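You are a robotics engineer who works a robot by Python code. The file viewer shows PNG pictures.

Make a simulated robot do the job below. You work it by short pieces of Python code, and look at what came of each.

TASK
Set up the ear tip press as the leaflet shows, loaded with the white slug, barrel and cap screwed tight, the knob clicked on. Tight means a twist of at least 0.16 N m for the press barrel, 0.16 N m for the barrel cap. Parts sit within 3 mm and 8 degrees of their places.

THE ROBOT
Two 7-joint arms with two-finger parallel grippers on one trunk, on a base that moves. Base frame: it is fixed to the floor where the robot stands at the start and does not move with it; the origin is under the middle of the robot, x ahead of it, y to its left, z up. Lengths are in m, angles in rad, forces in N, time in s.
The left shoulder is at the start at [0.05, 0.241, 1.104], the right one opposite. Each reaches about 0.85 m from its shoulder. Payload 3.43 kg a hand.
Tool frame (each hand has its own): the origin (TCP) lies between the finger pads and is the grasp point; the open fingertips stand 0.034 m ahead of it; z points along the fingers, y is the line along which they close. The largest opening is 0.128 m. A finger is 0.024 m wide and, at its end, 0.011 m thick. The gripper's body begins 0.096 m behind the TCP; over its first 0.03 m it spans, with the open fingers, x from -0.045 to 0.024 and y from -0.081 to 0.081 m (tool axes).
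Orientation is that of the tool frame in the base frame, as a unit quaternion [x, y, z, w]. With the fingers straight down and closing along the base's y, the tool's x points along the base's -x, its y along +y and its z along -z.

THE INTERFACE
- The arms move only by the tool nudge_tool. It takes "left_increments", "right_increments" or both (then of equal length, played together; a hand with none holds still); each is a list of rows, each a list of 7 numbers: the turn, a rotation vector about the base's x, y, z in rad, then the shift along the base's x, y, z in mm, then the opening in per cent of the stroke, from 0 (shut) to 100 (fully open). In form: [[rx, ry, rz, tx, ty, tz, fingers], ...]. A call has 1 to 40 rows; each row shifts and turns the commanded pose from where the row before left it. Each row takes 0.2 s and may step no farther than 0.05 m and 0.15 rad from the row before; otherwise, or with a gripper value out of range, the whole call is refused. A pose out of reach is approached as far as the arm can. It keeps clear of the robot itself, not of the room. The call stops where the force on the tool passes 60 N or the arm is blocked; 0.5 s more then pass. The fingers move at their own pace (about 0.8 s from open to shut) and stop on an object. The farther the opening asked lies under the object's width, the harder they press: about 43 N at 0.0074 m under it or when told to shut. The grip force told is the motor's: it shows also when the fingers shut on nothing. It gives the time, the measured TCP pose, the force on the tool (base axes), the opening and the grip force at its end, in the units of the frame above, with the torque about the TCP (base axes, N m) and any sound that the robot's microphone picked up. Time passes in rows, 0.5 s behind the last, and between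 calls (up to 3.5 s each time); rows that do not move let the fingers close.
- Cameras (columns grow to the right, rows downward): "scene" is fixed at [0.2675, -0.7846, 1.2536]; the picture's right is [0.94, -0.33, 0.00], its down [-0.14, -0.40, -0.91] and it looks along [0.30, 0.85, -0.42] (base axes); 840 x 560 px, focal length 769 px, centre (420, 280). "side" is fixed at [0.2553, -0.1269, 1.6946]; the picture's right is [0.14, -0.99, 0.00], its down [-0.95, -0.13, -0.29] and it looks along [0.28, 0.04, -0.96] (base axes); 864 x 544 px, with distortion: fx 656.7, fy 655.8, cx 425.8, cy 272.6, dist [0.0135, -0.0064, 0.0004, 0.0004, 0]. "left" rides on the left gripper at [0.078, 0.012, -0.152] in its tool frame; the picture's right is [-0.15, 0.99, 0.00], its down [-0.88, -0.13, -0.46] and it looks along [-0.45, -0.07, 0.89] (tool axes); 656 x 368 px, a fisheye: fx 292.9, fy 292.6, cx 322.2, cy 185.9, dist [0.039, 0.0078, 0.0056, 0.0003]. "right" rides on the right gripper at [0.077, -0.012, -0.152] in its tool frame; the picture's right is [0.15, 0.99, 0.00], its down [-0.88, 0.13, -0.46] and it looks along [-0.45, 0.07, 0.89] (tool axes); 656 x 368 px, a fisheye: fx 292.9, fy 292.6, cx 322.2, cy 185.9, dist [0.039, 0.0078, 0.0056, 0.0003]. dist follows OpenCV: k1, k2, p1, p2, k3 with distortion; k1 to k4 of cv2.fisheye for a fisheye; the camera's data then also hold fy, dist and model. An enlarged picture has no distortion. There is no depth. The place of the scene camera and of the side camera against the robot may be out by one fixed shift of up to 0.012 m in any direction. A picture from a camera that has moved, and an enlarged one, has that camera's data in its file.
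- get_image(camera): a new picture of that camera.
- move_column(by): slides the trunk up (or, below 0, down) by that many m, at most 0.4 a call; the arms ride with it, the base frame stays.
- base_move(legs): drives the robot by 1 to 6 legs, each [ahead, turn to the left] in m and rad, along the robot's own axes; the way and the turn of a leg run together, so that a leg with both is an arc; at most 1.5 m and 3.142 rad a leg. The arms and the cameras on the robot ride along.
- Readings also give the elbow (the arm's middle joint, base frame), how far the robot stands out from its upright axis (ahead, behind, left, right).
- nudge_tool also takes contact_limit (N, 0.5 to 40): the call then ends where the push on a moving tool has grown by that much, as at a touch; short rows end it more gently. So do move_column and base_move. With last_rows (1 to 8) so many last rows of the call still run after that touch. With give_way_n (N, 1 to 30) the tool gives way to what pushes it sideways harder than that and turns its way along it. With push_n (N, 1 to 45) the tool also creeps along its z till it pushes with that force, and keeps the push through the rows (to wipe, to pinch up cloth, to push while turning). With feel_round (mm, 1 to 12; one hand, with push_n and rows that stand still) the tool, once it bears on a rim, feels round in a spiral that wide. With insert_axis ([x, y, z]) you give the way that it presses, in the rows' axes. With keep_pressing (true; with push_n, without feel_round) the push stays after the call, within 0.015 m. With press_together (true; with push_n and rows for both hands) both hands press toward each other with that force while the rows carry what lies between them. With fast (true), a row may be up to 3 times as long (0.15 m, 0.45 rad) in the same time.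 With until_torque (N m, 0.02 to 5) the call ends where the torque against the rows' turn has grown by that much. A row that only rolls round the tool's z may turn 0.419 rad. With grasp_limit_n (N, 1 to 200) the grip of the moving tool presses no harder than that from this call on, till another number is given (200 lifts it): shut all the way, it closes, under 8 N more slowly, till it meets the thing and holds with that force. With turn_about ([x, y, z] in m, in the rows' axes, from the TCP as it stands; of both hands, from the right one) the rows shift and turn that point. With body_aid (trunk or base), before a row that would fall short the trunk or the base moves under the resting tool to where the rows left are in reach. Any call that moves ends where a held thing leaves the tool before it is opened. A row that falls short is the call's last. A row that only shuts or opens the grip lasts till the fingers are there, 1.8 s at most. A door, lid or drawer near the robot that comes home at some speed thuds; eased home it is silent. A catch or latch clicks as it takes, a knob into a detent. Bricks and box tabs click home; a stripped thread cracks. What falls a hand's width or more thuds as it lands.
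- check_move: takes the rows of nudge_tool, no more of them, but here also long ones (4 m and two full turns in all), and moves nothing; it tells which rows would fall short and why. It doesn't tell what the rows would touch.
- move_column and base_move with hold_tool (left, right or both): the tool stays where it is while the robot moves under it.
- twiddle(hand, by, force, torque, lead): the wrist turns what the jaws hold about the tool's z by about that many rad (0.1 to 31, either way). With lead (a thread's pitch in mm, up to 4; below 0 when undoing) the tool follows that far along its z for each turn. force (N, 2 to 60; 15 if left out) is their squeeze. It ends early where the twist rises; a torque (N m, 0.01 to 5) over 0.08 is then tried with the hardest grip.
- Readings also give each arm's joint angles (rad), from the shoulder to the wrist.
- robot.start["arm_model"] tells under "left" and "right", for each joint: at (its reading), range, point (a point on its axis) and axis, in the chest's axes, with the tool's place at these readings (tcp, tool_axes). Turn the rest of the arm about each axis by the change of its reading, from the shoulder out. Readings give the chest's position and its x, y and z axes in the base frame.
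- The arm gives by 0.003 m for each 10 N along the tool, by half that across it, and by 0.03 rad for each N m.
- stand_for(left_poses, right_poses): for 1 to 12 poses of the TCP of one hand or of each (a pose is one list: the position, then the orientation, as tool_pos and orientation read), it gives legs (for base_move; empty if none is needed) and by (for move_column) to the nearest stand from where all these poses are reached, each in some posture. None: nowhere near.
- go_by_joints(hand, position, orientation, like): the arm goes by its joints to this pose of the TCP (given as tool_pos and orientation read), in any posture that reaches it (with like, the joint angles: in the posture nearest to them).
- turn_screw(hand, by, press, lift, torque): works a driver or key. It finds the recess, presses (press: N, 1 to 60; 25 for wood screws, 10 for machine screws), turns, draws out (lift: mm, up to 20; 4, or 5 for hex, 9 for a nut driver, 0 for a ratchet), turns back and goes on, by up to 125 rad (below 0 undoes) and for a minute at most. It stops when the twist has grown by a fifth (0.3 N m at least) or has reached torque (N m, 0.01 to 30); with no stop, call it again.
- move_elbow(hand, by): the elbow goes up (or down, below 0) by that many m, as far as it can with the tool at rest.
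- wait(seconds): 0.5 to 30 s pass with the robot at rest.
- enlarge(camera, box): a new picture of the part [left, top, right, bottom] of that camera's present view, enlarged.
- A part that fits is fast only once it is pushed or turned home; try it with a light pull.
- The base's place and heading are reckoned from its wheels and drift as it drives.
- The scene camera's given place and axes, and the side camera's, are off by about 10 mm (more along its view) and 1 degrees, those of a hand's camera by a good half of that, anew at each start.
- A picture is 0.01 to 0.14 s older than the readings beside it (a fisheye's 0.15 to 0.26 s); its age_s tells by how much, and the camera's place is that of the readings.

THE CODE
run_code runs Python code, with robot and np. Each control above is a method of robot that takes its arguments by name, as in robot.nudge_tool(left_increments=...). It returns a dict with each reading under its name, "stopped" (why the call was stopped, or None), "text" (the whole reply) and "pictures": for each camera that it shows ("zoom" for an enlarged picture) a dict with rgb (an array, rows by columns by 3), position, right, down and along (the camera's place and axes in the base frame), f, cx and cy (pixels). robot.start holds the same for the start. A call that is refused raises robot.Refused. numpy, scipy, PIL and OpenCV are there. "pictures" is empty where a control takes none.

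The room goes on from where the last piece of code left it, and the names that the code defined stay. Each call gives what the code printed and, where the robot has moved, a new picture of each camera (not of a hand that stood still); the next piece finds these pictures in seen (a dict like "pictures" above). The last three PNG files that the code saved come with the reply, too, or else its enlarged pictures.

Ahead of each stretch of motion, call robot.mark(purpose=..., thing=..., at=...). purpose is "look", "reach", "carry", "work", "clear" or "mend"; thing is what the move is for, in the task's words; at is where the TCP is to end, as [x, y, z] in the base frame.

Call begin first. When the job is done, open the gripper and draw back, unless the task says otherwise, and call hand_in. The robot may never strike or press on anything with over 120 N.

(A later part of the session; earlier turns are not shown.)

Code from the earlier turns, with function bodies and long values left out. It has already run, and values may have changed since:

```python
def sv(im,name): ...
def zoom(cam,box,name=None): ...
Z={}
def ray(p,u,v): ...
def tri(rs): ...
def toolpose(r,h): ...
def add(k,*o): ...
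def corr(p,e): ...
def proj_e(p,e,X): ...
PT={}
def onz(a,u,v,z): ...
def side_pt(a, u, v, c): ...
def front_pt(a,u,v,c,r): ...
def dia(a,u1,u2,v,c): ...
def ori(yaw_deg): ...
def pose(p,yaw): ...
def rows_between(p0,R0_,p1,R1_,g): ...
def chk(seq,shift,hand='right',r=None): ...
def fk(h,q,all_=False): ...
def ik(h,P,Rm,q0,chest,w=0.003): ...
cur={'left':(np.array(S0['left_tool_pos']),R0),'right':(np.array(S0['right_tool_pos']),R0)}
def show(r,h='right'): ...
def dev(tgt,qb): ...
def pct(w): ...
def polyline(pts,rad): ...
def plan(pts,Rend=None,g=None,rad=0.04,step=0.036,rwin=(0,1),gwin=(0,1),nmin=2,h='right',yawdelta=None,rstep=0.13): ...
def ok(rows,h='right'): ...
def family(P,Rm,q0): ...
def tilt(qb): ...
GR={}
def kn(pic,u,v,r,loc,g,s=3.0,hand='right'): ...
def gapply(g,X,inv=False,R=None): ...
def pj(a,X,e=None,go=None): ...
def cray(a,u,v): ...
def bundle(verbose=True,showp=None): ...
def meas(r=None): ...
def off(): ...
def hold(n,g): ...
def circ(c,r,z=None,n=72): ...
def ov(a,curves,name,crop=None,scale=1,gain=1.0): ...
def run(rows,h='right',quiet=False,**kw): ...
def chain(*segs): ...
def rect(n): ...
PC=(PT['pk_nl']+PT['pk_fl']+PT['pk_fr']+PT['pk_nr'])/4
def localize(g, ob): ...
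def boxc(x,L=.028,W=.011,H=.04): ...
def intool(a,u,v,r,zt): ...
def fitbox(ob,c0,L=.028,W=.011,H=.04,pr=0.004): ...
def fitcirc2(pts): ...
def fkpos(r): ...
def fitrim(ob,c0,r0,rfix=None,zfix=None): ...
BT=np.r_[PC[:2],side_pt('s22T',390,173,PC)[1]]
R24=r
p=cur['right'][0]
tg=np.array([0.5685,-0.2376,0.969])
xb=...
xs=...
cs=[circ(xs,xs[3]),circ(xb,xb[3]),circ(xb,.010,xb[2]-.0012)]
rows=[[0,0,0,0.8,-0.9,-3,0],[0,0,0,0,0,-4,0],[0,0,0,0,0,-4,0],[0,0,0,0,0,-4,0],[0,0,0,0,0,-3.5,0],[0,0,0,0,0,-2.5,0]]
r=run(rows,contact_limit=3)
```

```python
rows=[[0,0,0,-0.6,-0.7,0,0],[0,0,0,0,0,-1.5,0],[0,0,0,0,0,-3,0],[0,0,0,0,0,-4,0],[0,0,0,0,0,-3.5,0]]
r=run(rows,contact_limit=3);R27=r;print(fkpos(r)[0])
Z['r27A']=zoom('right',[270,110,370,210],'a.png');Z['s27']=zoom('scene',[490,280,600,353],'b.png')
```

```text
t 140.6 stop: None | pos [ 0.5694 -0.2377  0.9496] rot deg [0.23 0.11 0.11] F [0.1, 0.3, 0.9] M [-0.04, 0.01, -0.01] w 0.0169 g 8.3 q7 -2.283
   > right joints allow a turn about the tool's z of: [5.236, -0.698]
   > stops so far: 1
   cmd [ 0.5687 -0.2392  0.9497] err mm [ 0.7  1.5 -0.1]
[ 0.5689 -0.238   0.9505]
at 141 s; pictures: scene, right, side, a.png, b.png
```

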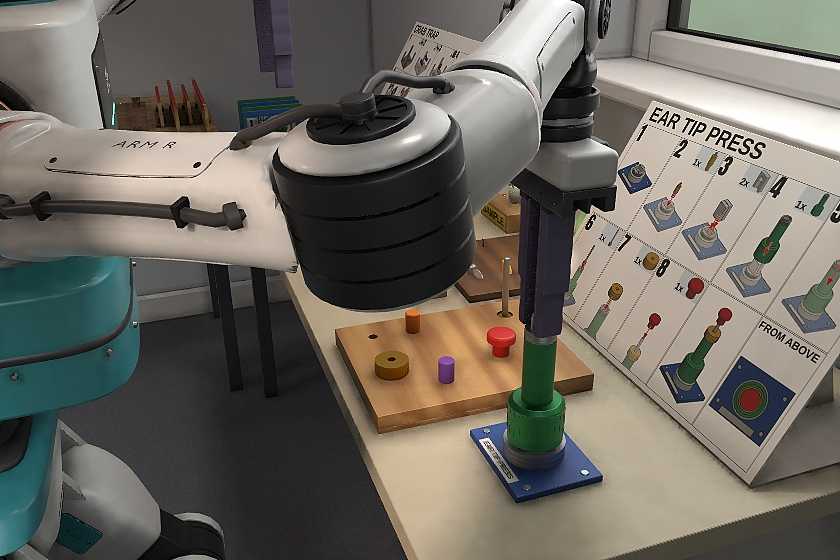

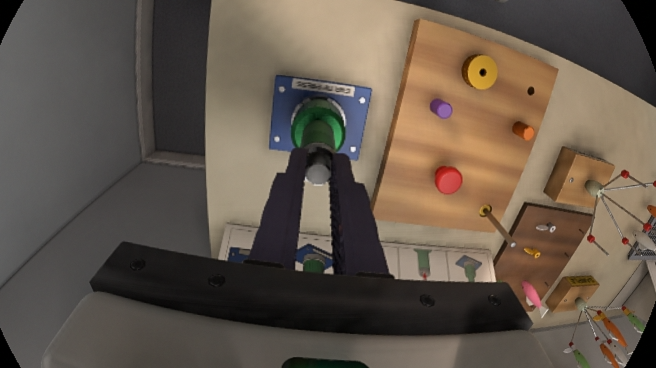

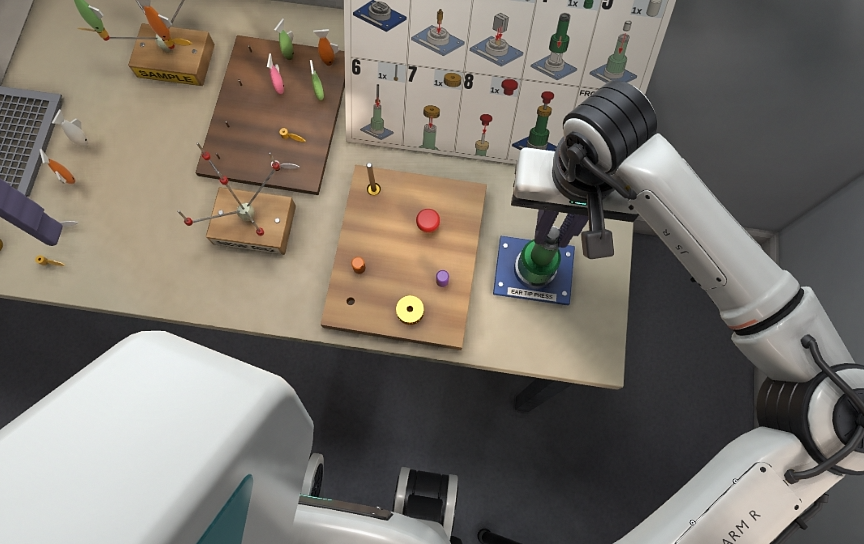

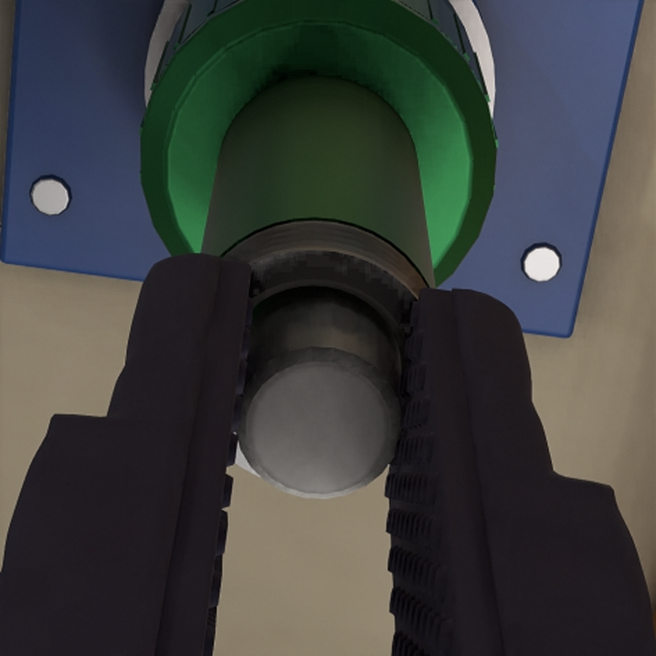

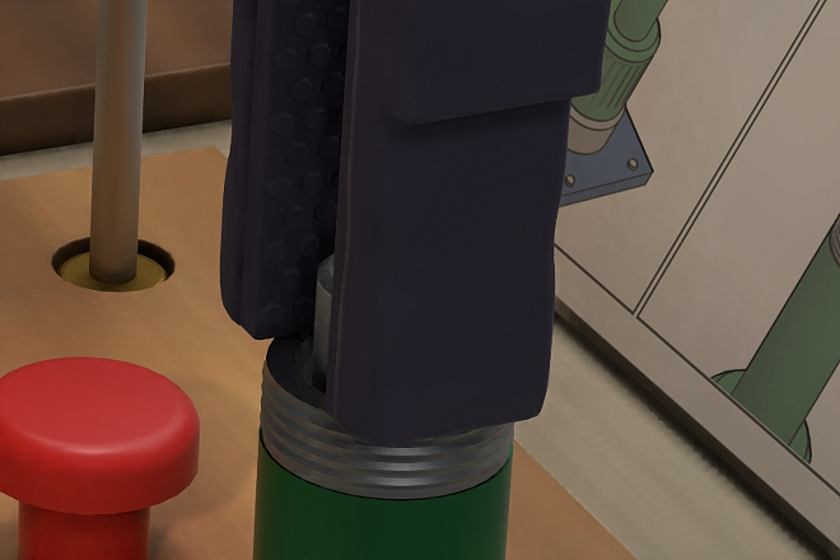

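```python
RT=PT['rodtop'].copy()
print('piston',tri([cray('r7A',355,98),cray('s12',89,213)]),'rod top',RT)
robot.mark(purpose='clear',thing='white slug',at=[0.569,-0.238,0.965])
r=run(hold(2,pct(.028)));Z['r28']=zoom('right',[270,110,370,210],'c.png')
robot.mark(purpose='reach',thing='plunger',at=[RT[0],RT[1],0.880])
p=cur['right'][0]
rows=plan([[p[0]+0.003,p[1]+0.008,0.975],[RT[0]-0.002,RT[1]-0.01,0.945],[RT[0],RT[1],0.908]],ori(0),pct(.024),rad=0.03);print(len(rows),ok(rows))
r=run(rows);R29=r;print(fkpos(r)[0])
Z['r29A']=zoom('right',[265,100,375,210],'a.png');Z['s29']=zoom('scene',[440,230,580,323],'b.png')
```

```text
piston (array([0.6551, 0.0131, 0.7877]), [np.float64(0.0003695185462072528), np.float64(0.0003695185462072942)]) rod top [0.6551 0.0129 0.8682]
t 141.3 stop: None | pos [ 0.5675 -0.2377  0.9495] rot deg [0.23 0.11 0.11] F [0.2, -0.6, 0.0] M [0.0, 0.02, 0.04] w 0.0283 g 0.1 q7 -2.283
   > right joints allow a turn about the tool's z of: [5.236, -0.698]
   > stops so far: 1
   cmd [ 0.5687 -0.2392  0.9497] err mm [-1.2  1.5 -0.2]
12 every row is in reach
t 144.5 stop: None | pos [0.6554 0.0137 0.9068] rot deg [-0.11  0.    0.11] F [0.5, -0.2, -0.8] M [-0.01, 0.0, -0.02] w 0.0251 g 0.1 q7 -2.311
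   > right joints allow a turn about the tool's z of: [5.236, -0.698]
   > stops so far: 1
   cmd [0.6551 0.0129 0.908 ] err mm [ 0.3  0.8 -1.2]
[0.6557 0.0136 0.9089]
at 145 s; pictures: scene, right, side, c.png, a.png, b.png
```

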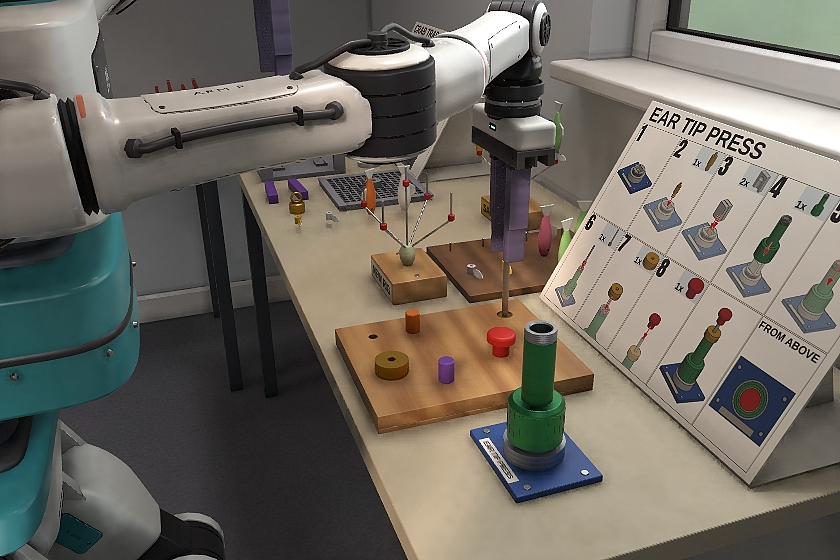

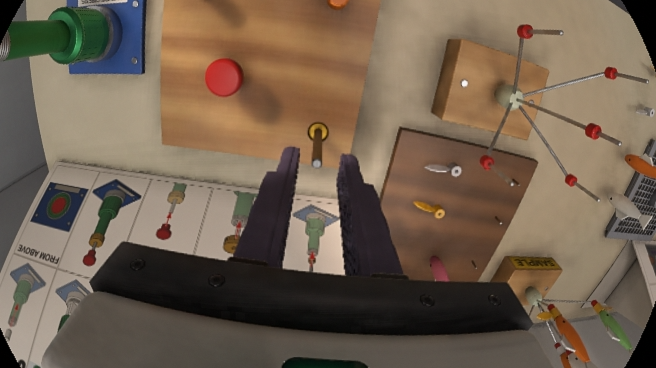

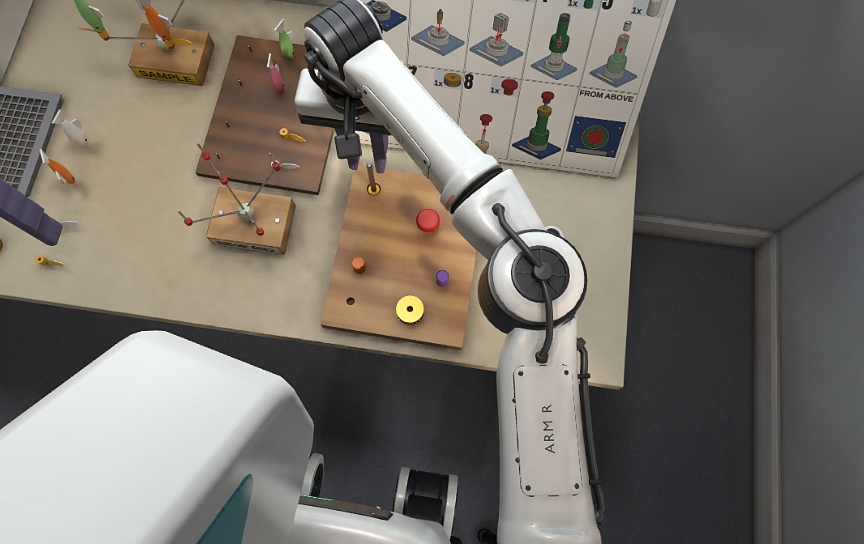

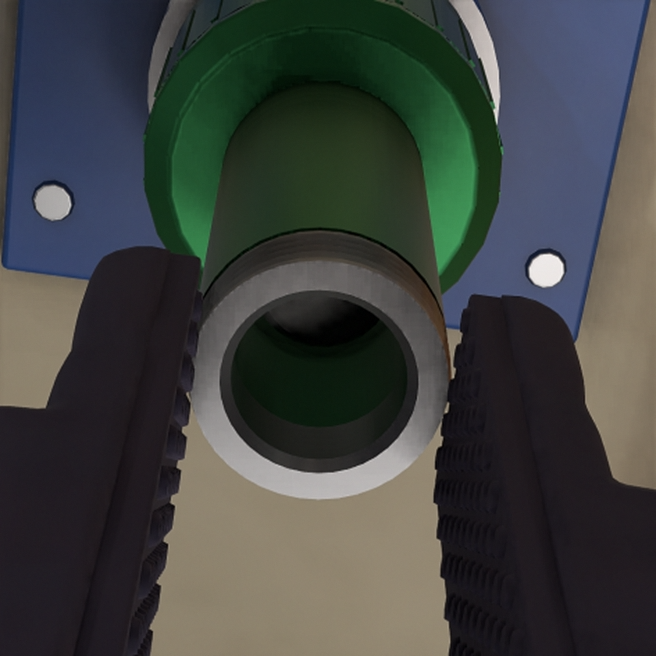

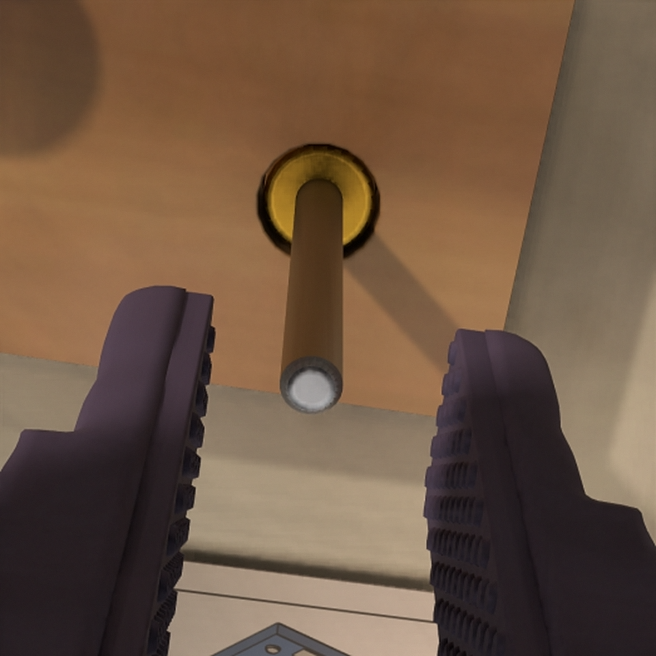

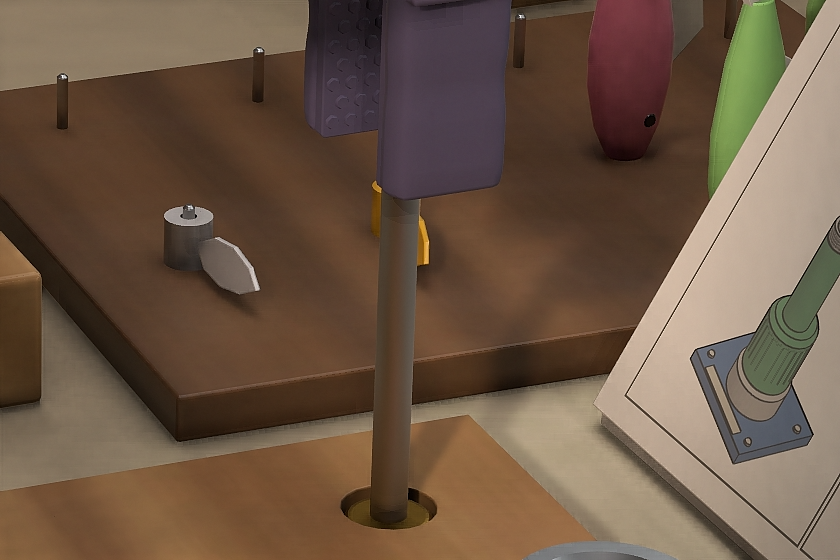

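```python
s=intool('r29A',310,388,R29,0.9085-0.8682);print('rod in tool',s*1000,'tips',intool('r29A',214,295,R29,.034)*1000,intool('r29A',458,329,R29,.034)*1000)
p=cur['right'][0]
tg=np.array([p[0]-(s[0]+0.0006)*0.5,p[1]+(s[1]-0.0007)*0.8,0.880])
robot.mark(purpose='reach',thing='plunger',at=tg.tolist())
rows=plan([tg],None,pct(.016),step=0.012,nmin=3)
r=run(rows+hold(2,0),grasp_limit_n=25);R30=r;print(fkpos(r)[0])
Z['r30A']=zoom('right',[270,110,370,210],'a.png');Z['s30']=zoom('scene',[440,230,580,323],'b.png')
```

```text
rod in tool [-1.1568 -0.6086 40.3   ] tips [ 11.8083 -13.9148  34.    ] [11.6974 15.83   34.    ]
t 146.3 stop: None | pos [0.6565 0.0131 0.881 ] rot deg [-0.23  0.    0.11] F [-0.2, 0.0, -0.1] M [0.0, 0.0, 0.01] w 0.0067 g 35.0 q7 -2.313
   > right joints allow a turn about the tool's z of: [5.236, -0.698]
   > stops so far: 1
   cmd [0.6553 0.0119 0.88  ] err mm [1.2 1.2 1. ]
[0.657  0.0137 0.8815]
at 146 s; pictures: scene, right, side, a.png, b.png
```

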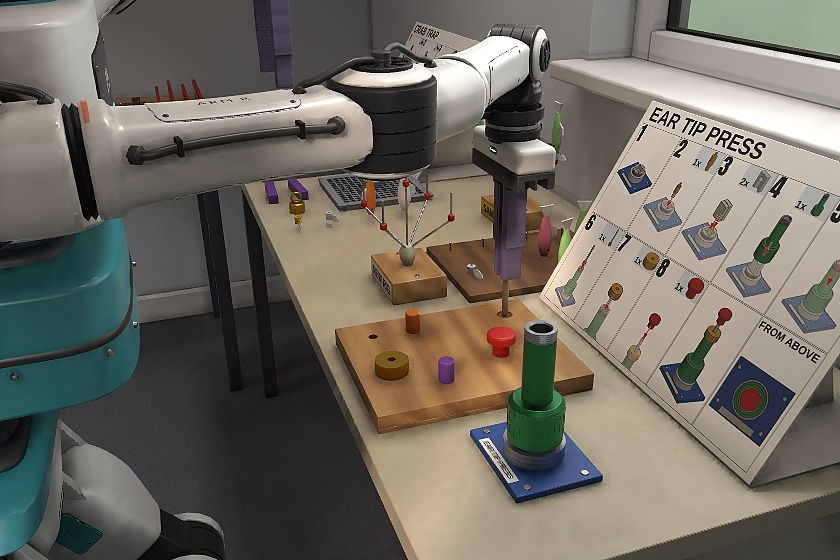

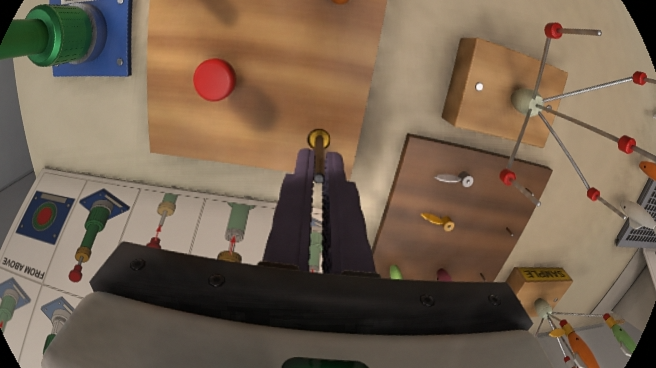

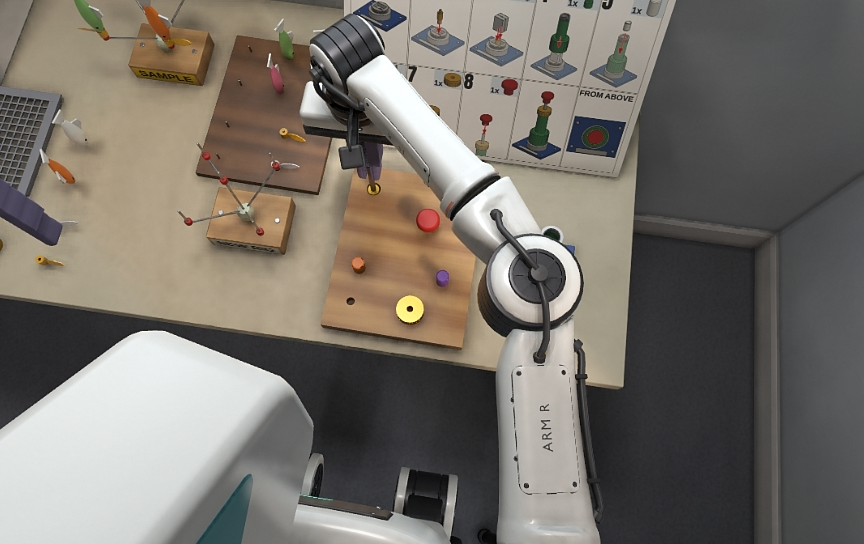

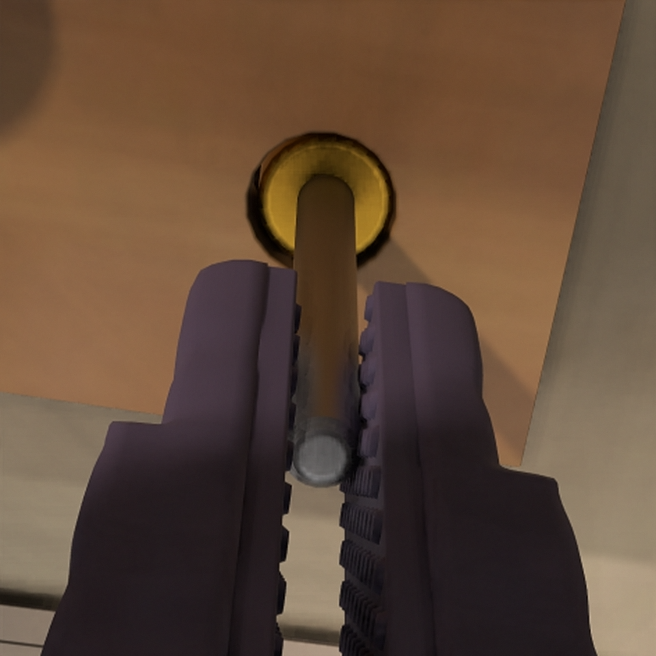

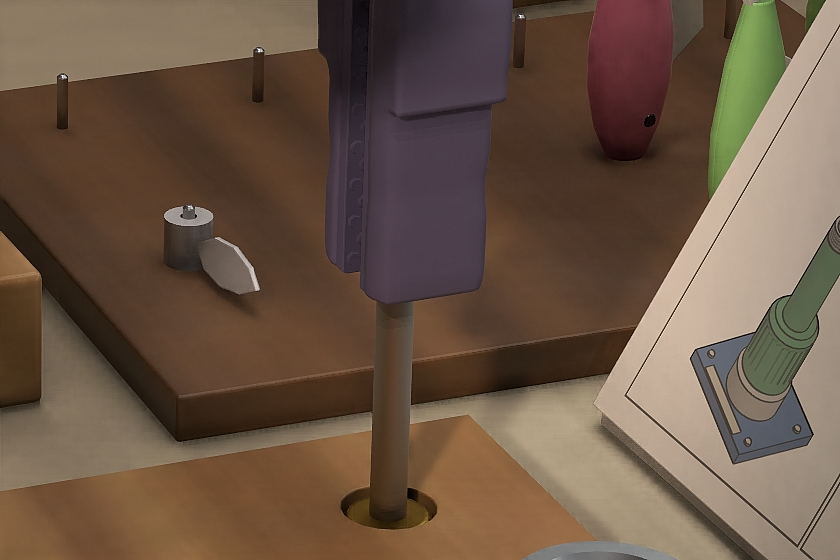

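```python
print(intool('r30A',320,459,R30,0.881-0.8682)*1000)
p=cur['right'][0];tg=np.array([0.5711,-0.2392,1.030])
robot.mark(purpose='carry',thing='plunger',at=[tg[0],tg[1],0.962])
rows=chain(dict(pts=[p+[0,0,0.026]],g=0,step=0.012,nmin=3),dict(pts=[p+[0,0,0.08],[0.60,-0.14,1.048],[tg[0],tg[1],1.048],tg],g=0,rad=0.04));print(len(rows),ok(rows))
r=run(rows);R31=r;print(fkpos(r)[0])
Z['r31A']=zoom('right',[275,95,365,195],'a.png');Z['s31']=zoom('scene',[480,255,610,355],'b.png');Z['d31']=zoom('side',[490,190,610,266],'c.png')
```

```text
[ 0.1518  0.8259 12.8   ]
17 every row is in reach
t 150.2 stop: None | pos [ 0.5714 -0.2395  1.0289] rot deg [-0.11  0.    0.23] F [-0.4, -0.1, 0.2] M [0.01, -0.01, -0.01] w 0.0067 g 35.0 q7 -2.335
   > right joints allow a turn about the tool's z of: [5.585, -0.698]
   > stops so far: 1
   cmd [ 0.5711 -0.2392  1.03  ] err mm [ 0.3 -0.3 -1.1]
[ 0.5725 -0.2398  1.0306]
at 150 s; pictures: scene, right, side, a.png, b.png, c.png
```

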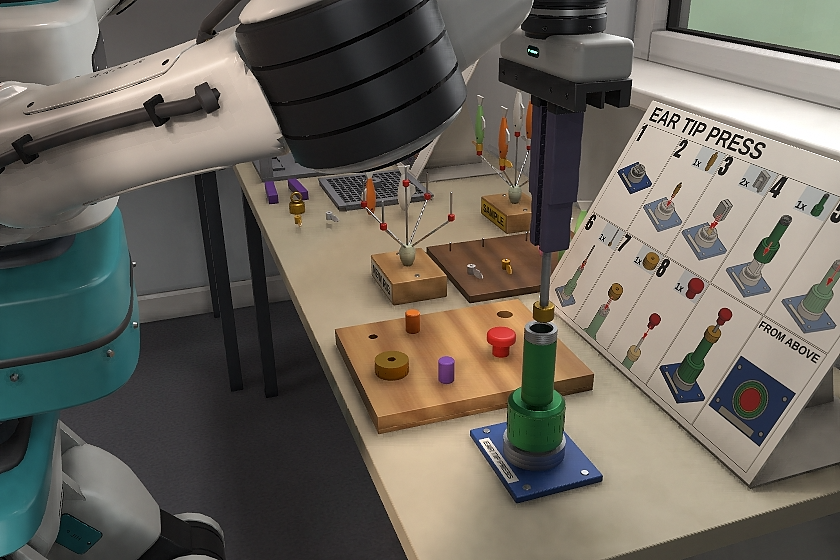

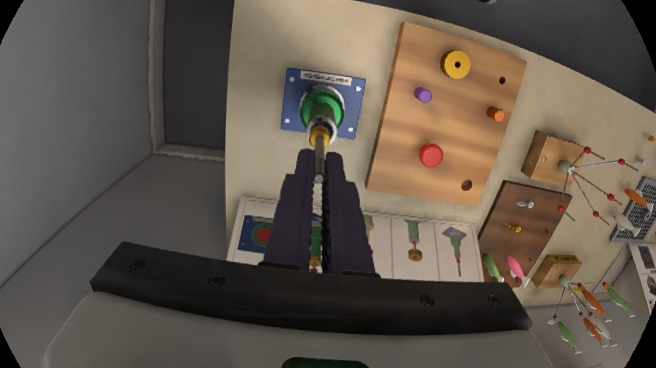

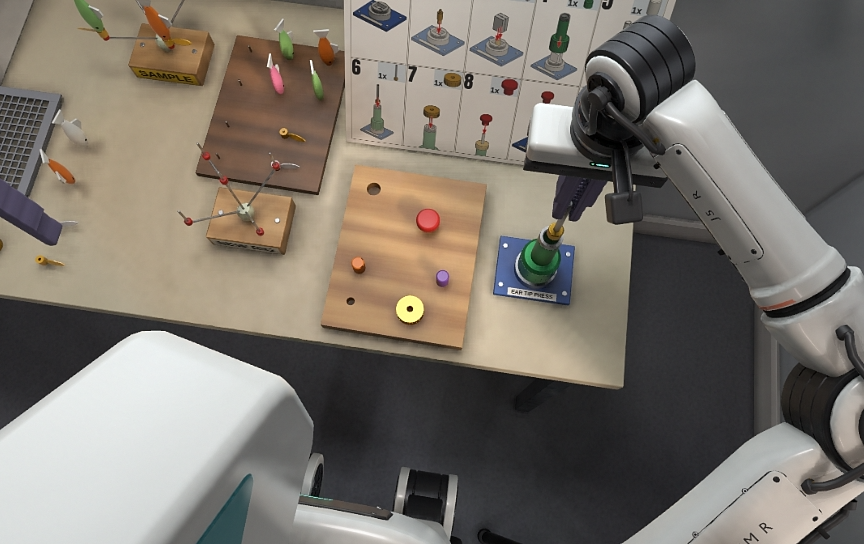

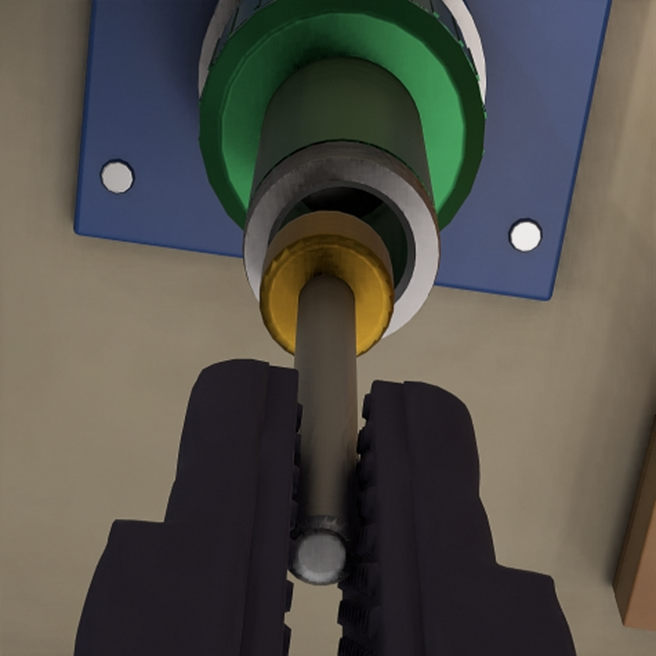

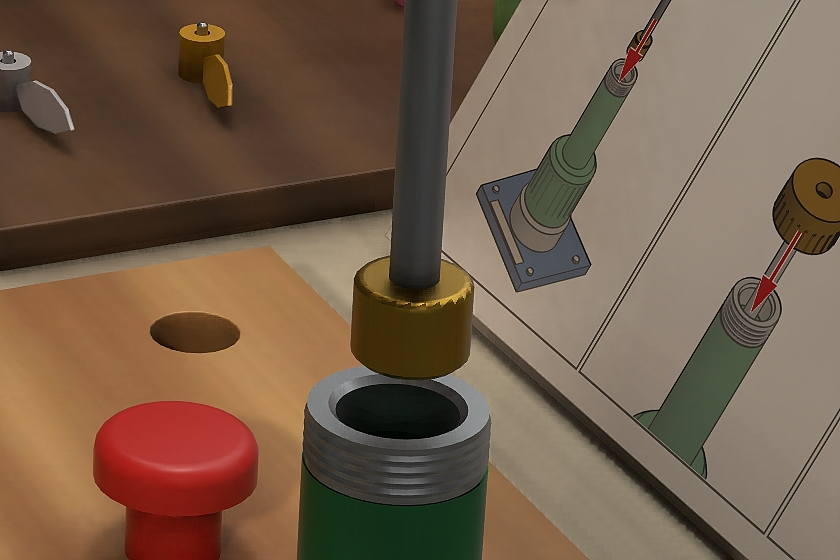

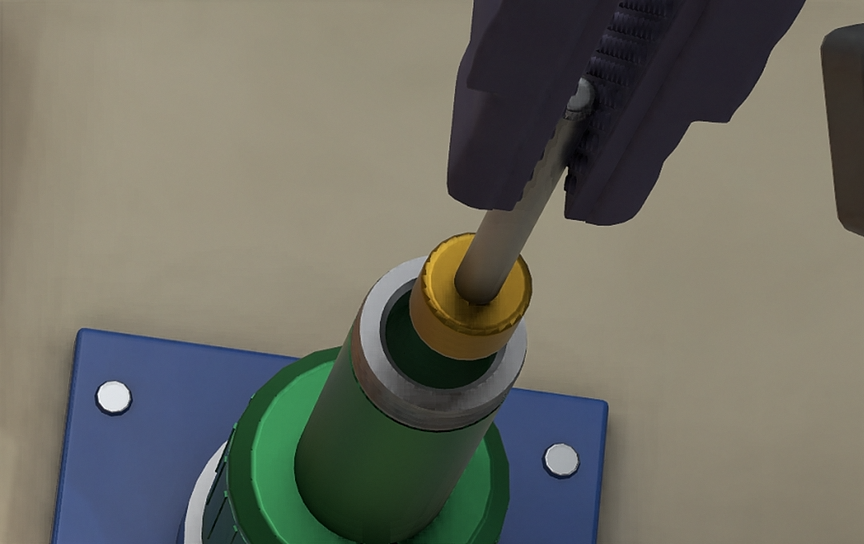

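```python
xb=fitrim([('s31',u,v) for u,v in ((305,408),(330,436),(397,452),(460,441),(491,414),(470,385),(330,381))]+[('d31',u,v) for u,v in ((359,330),(378,381),(440,410),(500,389),(527,338),(380,276))],BT,.0146)
xs=fitrim([('s31',u,v) for u,v in ((351,347),(370,370),(410,379),(450,372),(470,352))]+[('d31',u,v) for u,v in ((410,305),(425,342),(465,360),(500,349),(516,325))],BT+[0,0,.01],.0093,rfix=.0093)
print('piston - bore',((xs-xb)[:3]*1000).round(2))
cs=[circ(xs,xs[3]),circ(xb,xb[3]),circ(xb,.010,xb[2]-.0012)]
ov('s31',cs,'a.png',(280,240,520,480),3,1.4);ov('d31',cs,'b.png',(340,220,560,440),3,1.2)
```

```text
centre [ 0.5708 -0.2382  0.9126] rel PC [0.14 0.59] r 14.69 res [ 0.23  0.33 -0.08 -0.77  0.3   0.49 -0.96 -0.05  0.43  0.2  -0.21  0.19 -0.1 ]
centre [ 0.571  -0.24    0.9239] rel PC [ 0.42 -1.22] r 9.31 res [-0.24 -0.06  0.09 -0.19  0.63  0.17  0.32  0.36  0.19 -0.03  0.12]
piston - bore [ 0.28 -1.8  11.26]
at 150 s; pictures: a.png, b.png
```

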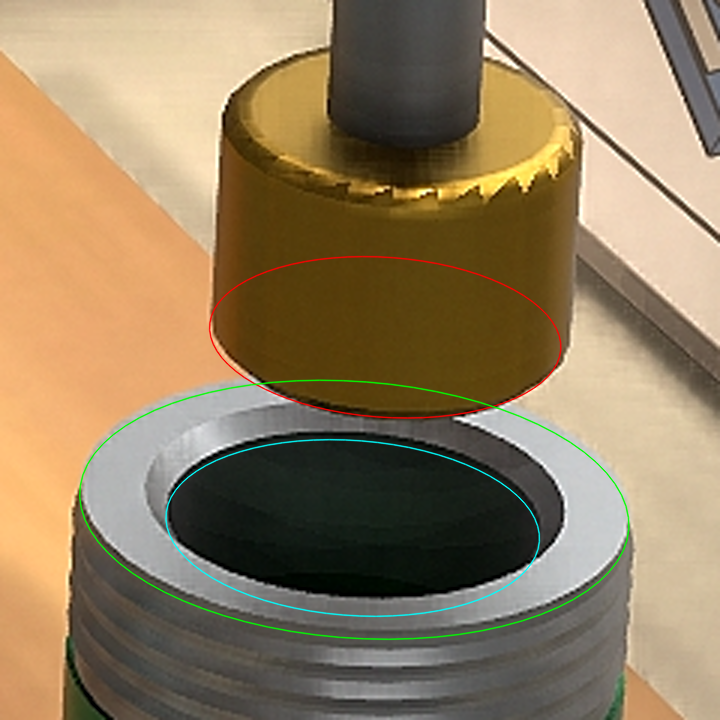

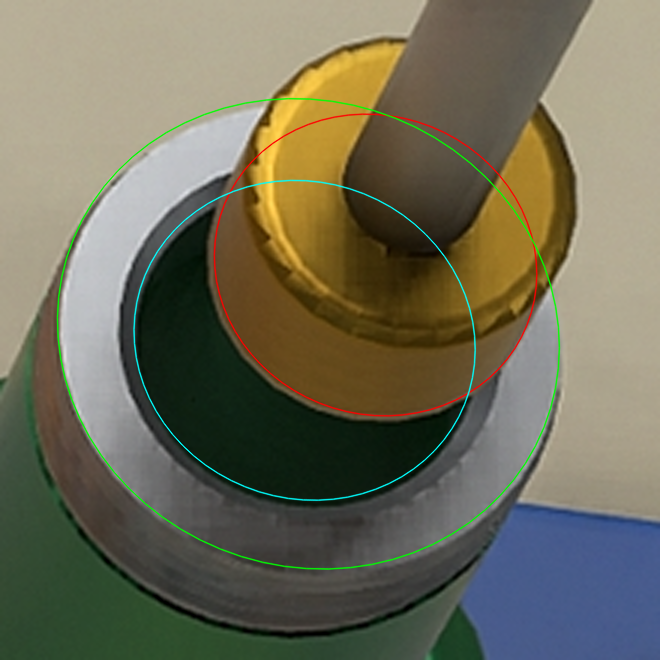

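```python
robot.mark(purpose='carry',thing='plunger',at=[0.5709,-0.2380,0.963])
rows=[[0,0,0,-0.2,1.2,-3,0],[0,0,0,0,0,-4,0],[0,0,0,0,0,-3,0],[0,0,0,0,0,-3,0]]+[[0,0,0,0,0,-5,0]]*10+[[0,0,0,0,0,-2.5,0]]*3
r=run(rows,contact_limit=5);R32=r;print(fkpos(r)[0])
Z['r32A']=zoom('right',[275,110,365,200],'a.png');Z['s32']=zoom('scene',[480,265,610,355],'b.png')
```

```text
t 153.7 stop: stopped in row 15 (right hand): the force on the tool changed by as much as was asked; the commanded pose now lies on the row's line, as far along as the tool got | pos [ 0.5702 -0.2382  0.971 ] rot deg [-0.23  0.    0.11] F [-0.7, -0.2, 1.4] M [-0.07, -0.03, 0.0] w 0.0067 g 34.5 q7 -2.302
   > right joints allow a turn about the tool's z of: [5.585, -0.698]
   > stops so far: 1
   > stopped in row 15 (right hand): the force on the tool changed by as much as was asked; the commanded pose now lies on the row's line, as far along as the tool got
   cmd [ 0.5709 -0.238   0.971 ] err mm [-0.7 -0.2  0. ]
[ 0.5718 -0.2375  0.9717]
at 154 s; pictures: scene, right, side, a.png, b.png
```

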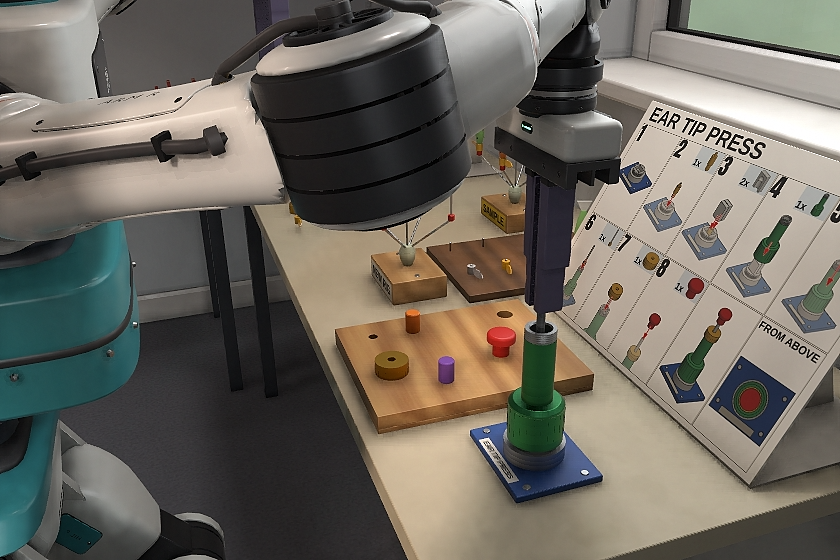

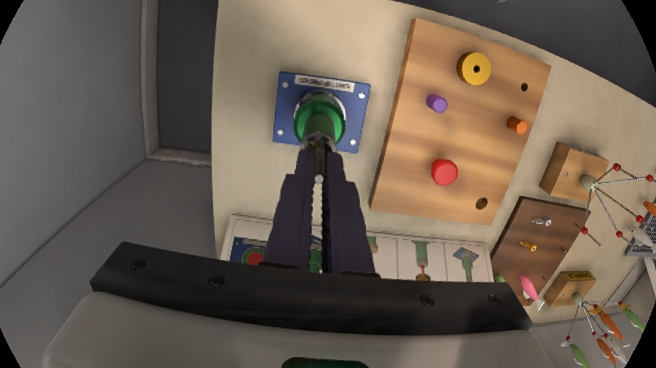

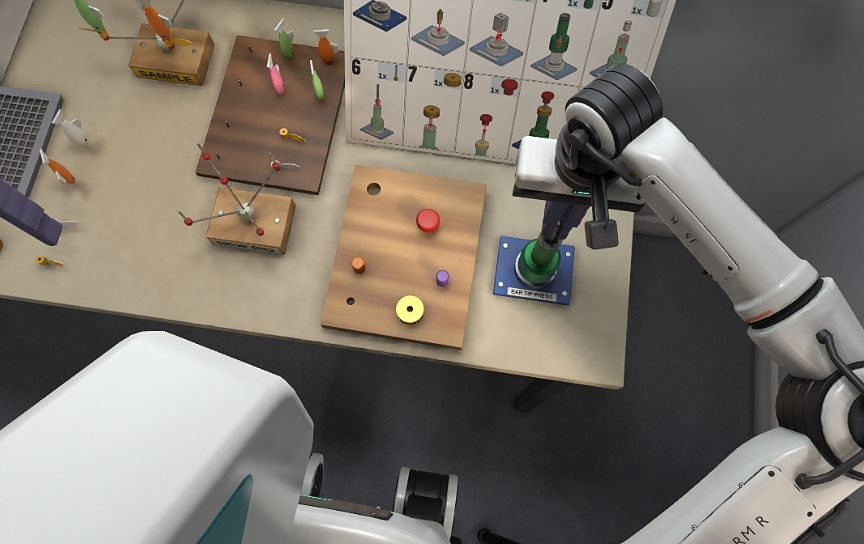

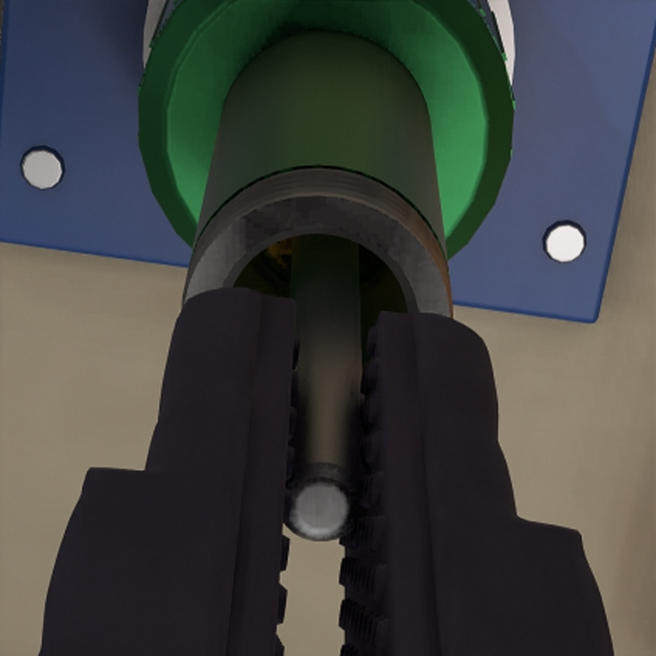

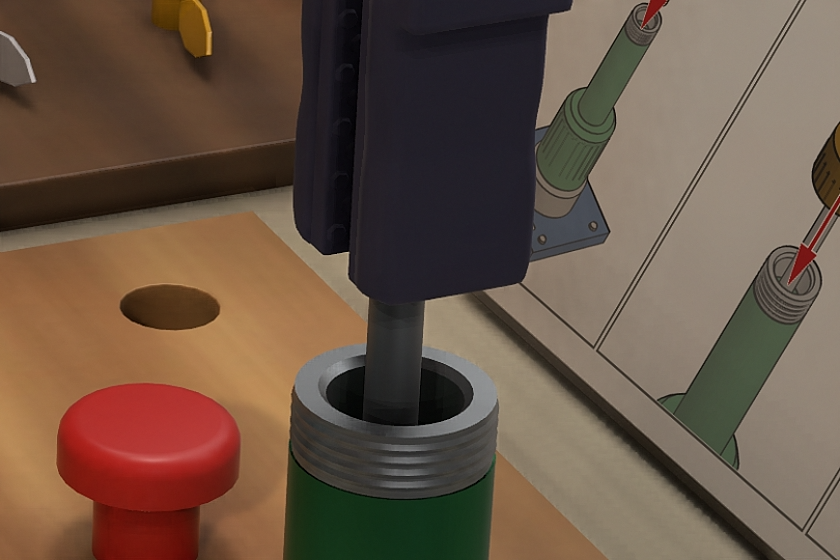

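```python
GR['r28']='28'
localize('28',[('sc_fr','r28',53,202),('sc_fl','r28',546,270)])
xr=fitrim([('r28',u,v) for u,v in ((190,380),(319,499),(448,385),(321,259),(228,290),(412,295),(226,462),(412,464))],BT,.0146,zfix=0.913)
cs=[circ(xr,xr[3]),circ(xr,.009,.8647),circ(xr,.009,.8576),circ(xr,.0101,.8647)]
ov('r28',cs,'a.png',(180,220,460,510),3,2.5)
Z['dL2']=zoom('side',[500,85,600,165],'b.png')
```

```text
loc 28 [ 0.5196 -0.6511 -0.0808 -0.2354 -0.1041  0.2501] max res px 0.4
centre [ 0.5707 -0.2388  0.913 ] rel PC [0.1  0.04] r 14.77 res [-0.16  0.06 -0.13 -0.04  0.2  -0.   -0.03  0.1   0.  ]
at 154 s; pictures: a.png, b.png
```

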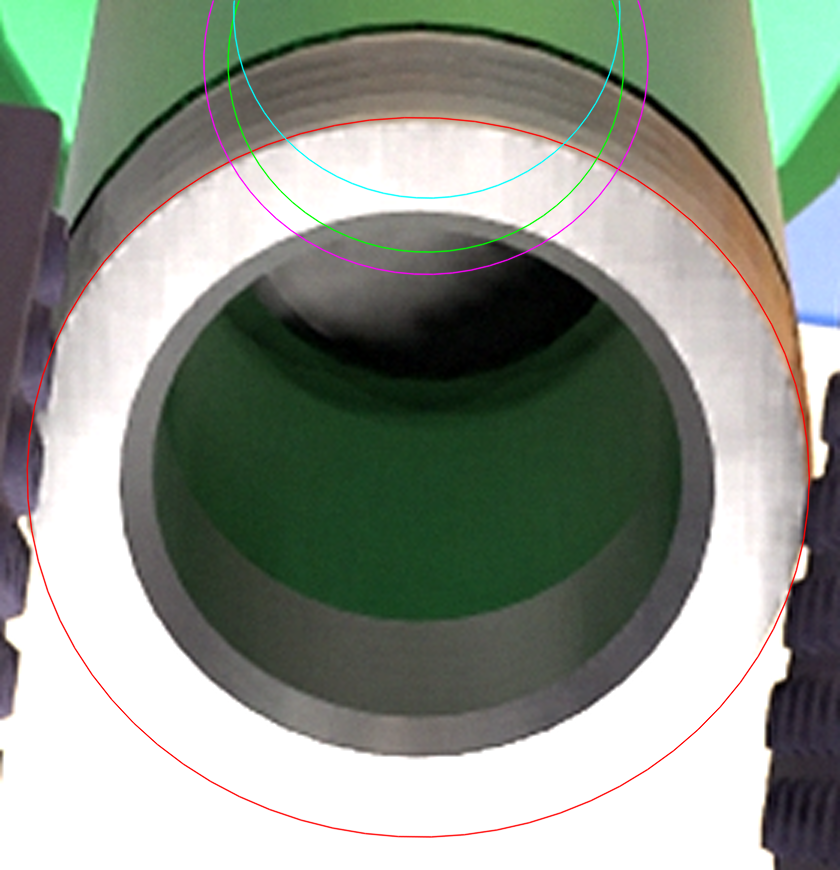

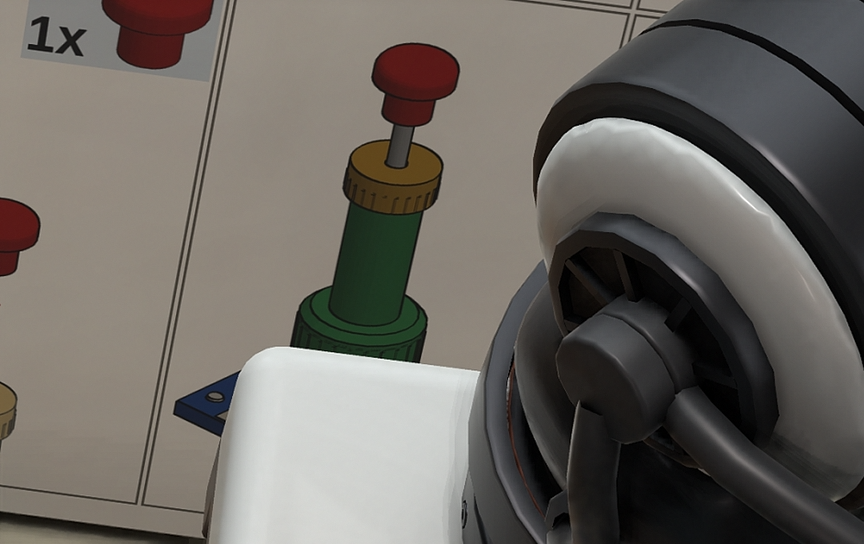

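```python
K=PT['cap'].copy()
robot.mark(purpose='clear',thing='plunger',at=[0.535,-0.238,0.975])
r=run(hold(2,pct(.026)),quiet=True)
robot.mark(purpose='reach',thing='barrel cap',at=[K[0],K[1],0.827])
p=cur['right'][0]
rows=plan([[0.515,p[1],0.977],[K[0],K[1]-0.006,0.90],[K[0],K[1],0.850]],ori(0),pct(.052),rad=0.028,gwin=(0.1,0.6));print(len(rows),ok(rows))
r=run(rows);R33=r;print(fkpos(r)[0])
Z['r33A']=zoom('right',[255,105,385,215],'a.png');Z['s33']=zoom('scene',[480,260,610,355],'b.png');Z['d33']=zoom('side',[490,190,610,266],'c.png')
```

```text
11 every row is in reach
t 157.6 stop: None | pos [ 0.4788 -0.0694  0.8482] rot deg [0.11 0.   0.  ] F [0.0, 0.3, -0.1] M [-0.03, 0.0, 0.01] w 0.0518 g 0.0 q7 -1.707
   > right joints allow a turn about the tool's z of: [4.712, -1.222]
   > stops so far: 1
   cmd [ 0.4773 -0.0706  0.85  ] err mm [ 1.5  1.2 -1.8]
[ 0.4785 -0.07    0.8479]
at 158 s; pictures: scene, right, side, a.png, b.png, c.png
```

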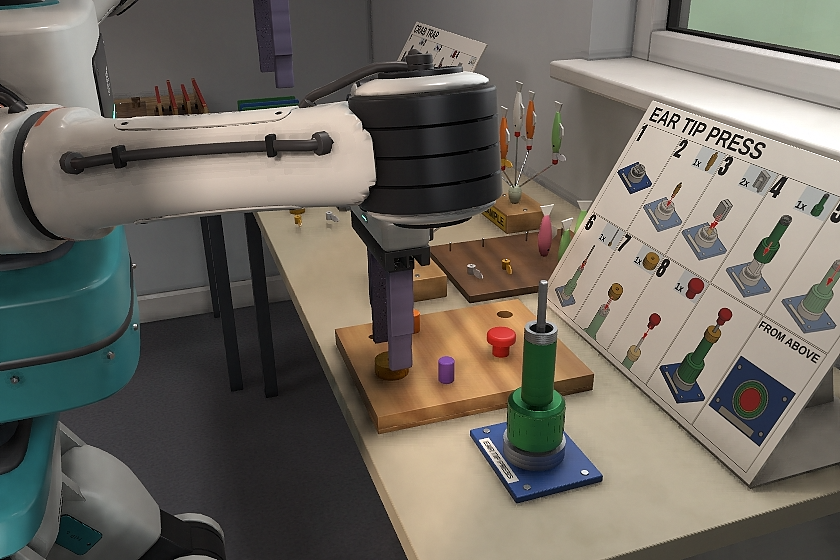

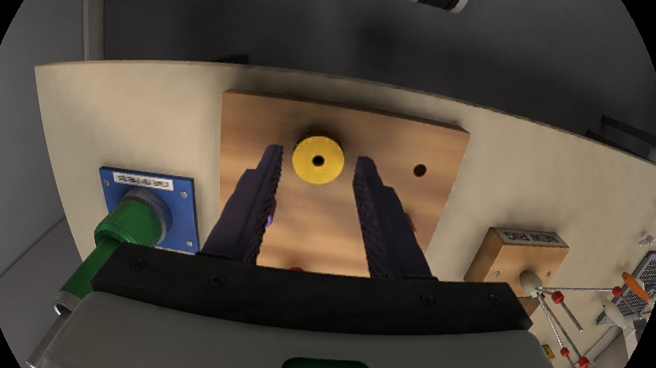

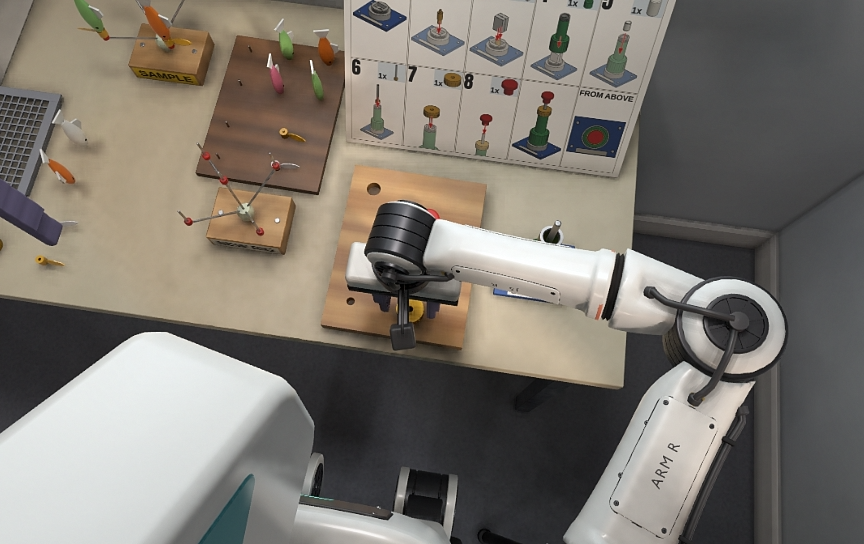

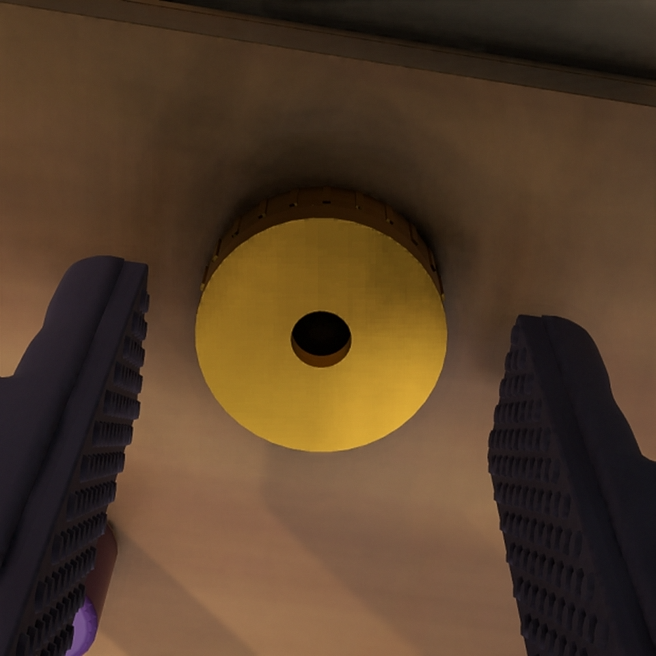

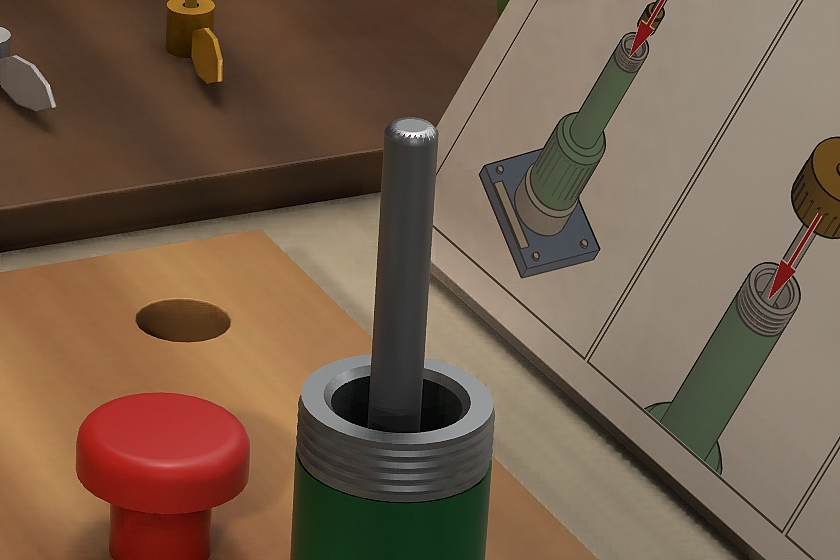

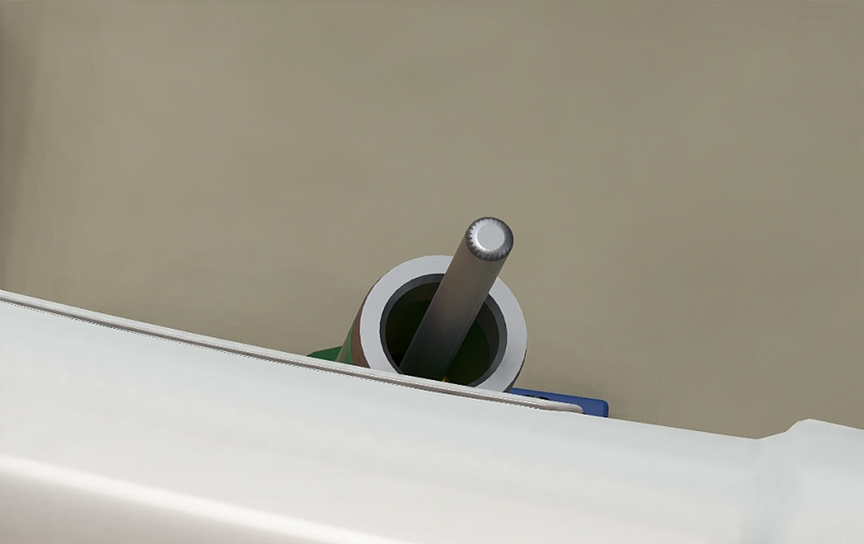

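```python
ROD,e=tri([cray('s33',412,125),cray('d33',490,237)]);print('rod top',ROD,e,(ROD-PC)*1000)
s=intool('r33A',321,339,R33,0.848-0.8056);print('cap in tool',s*1000,'tips',intool('r33A',148,264,R33,.034)*1000,intool('r33A',520,315,R33,.034)*1000)
p=cur['right'][0]
tg=np.array([p[0]-(s[0]+0.0004)*0.5,p[1]+(s[1]-0.0007)*0.6,0.8280])
robot.mark(purpose='reach',thing='barrel cap',at=tg.tolist())
rows=plan([tg],None,pct(.046),step=0.011,nmin=3)
r=run(rows+hold(2,0),grasp_limit_n=22);R34=r;print(fkpos(r)[0])
Z['r34A']=zoom('right',[255,115,385,225],'a.png');Z['s34']=zoom('scene',[330,310,470,403],'b.png')
```

```text
rod top [ 0.5703 -0.2379  0.9592] [np.float64(0.00045934021906781546), np.float64(0.00045934021906794253)] [ -0.2737   0.9623 157.5474]
cap in tool [ 0.1774 -0.1214 42.4   ] tips [ 11.4545 -26.3033  34.    ] [11.3599 27.3652 34.    ]
t 159.5 stop: None | pos [ 0.4759 -0.0713  0.8276] rot deg [ 0.11  0.   -0.11] F [-0.8, -0.5, -0.2] M [0.0, 0.0, 0.0] w 0.0376 g 21.0 q7 -1.696
   > right joints allow a turn about the tool's z of: [4.712, -1.222]
   > stops so far: 1
   cmd [ 0.477  -0.0711  0.828 ] err mm [-1.1 -0.2 -0.4]
[ 0.4768 -0.0706  0.8269]
at 160 s; pictures: scene, right, side, a.png, b.png
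```

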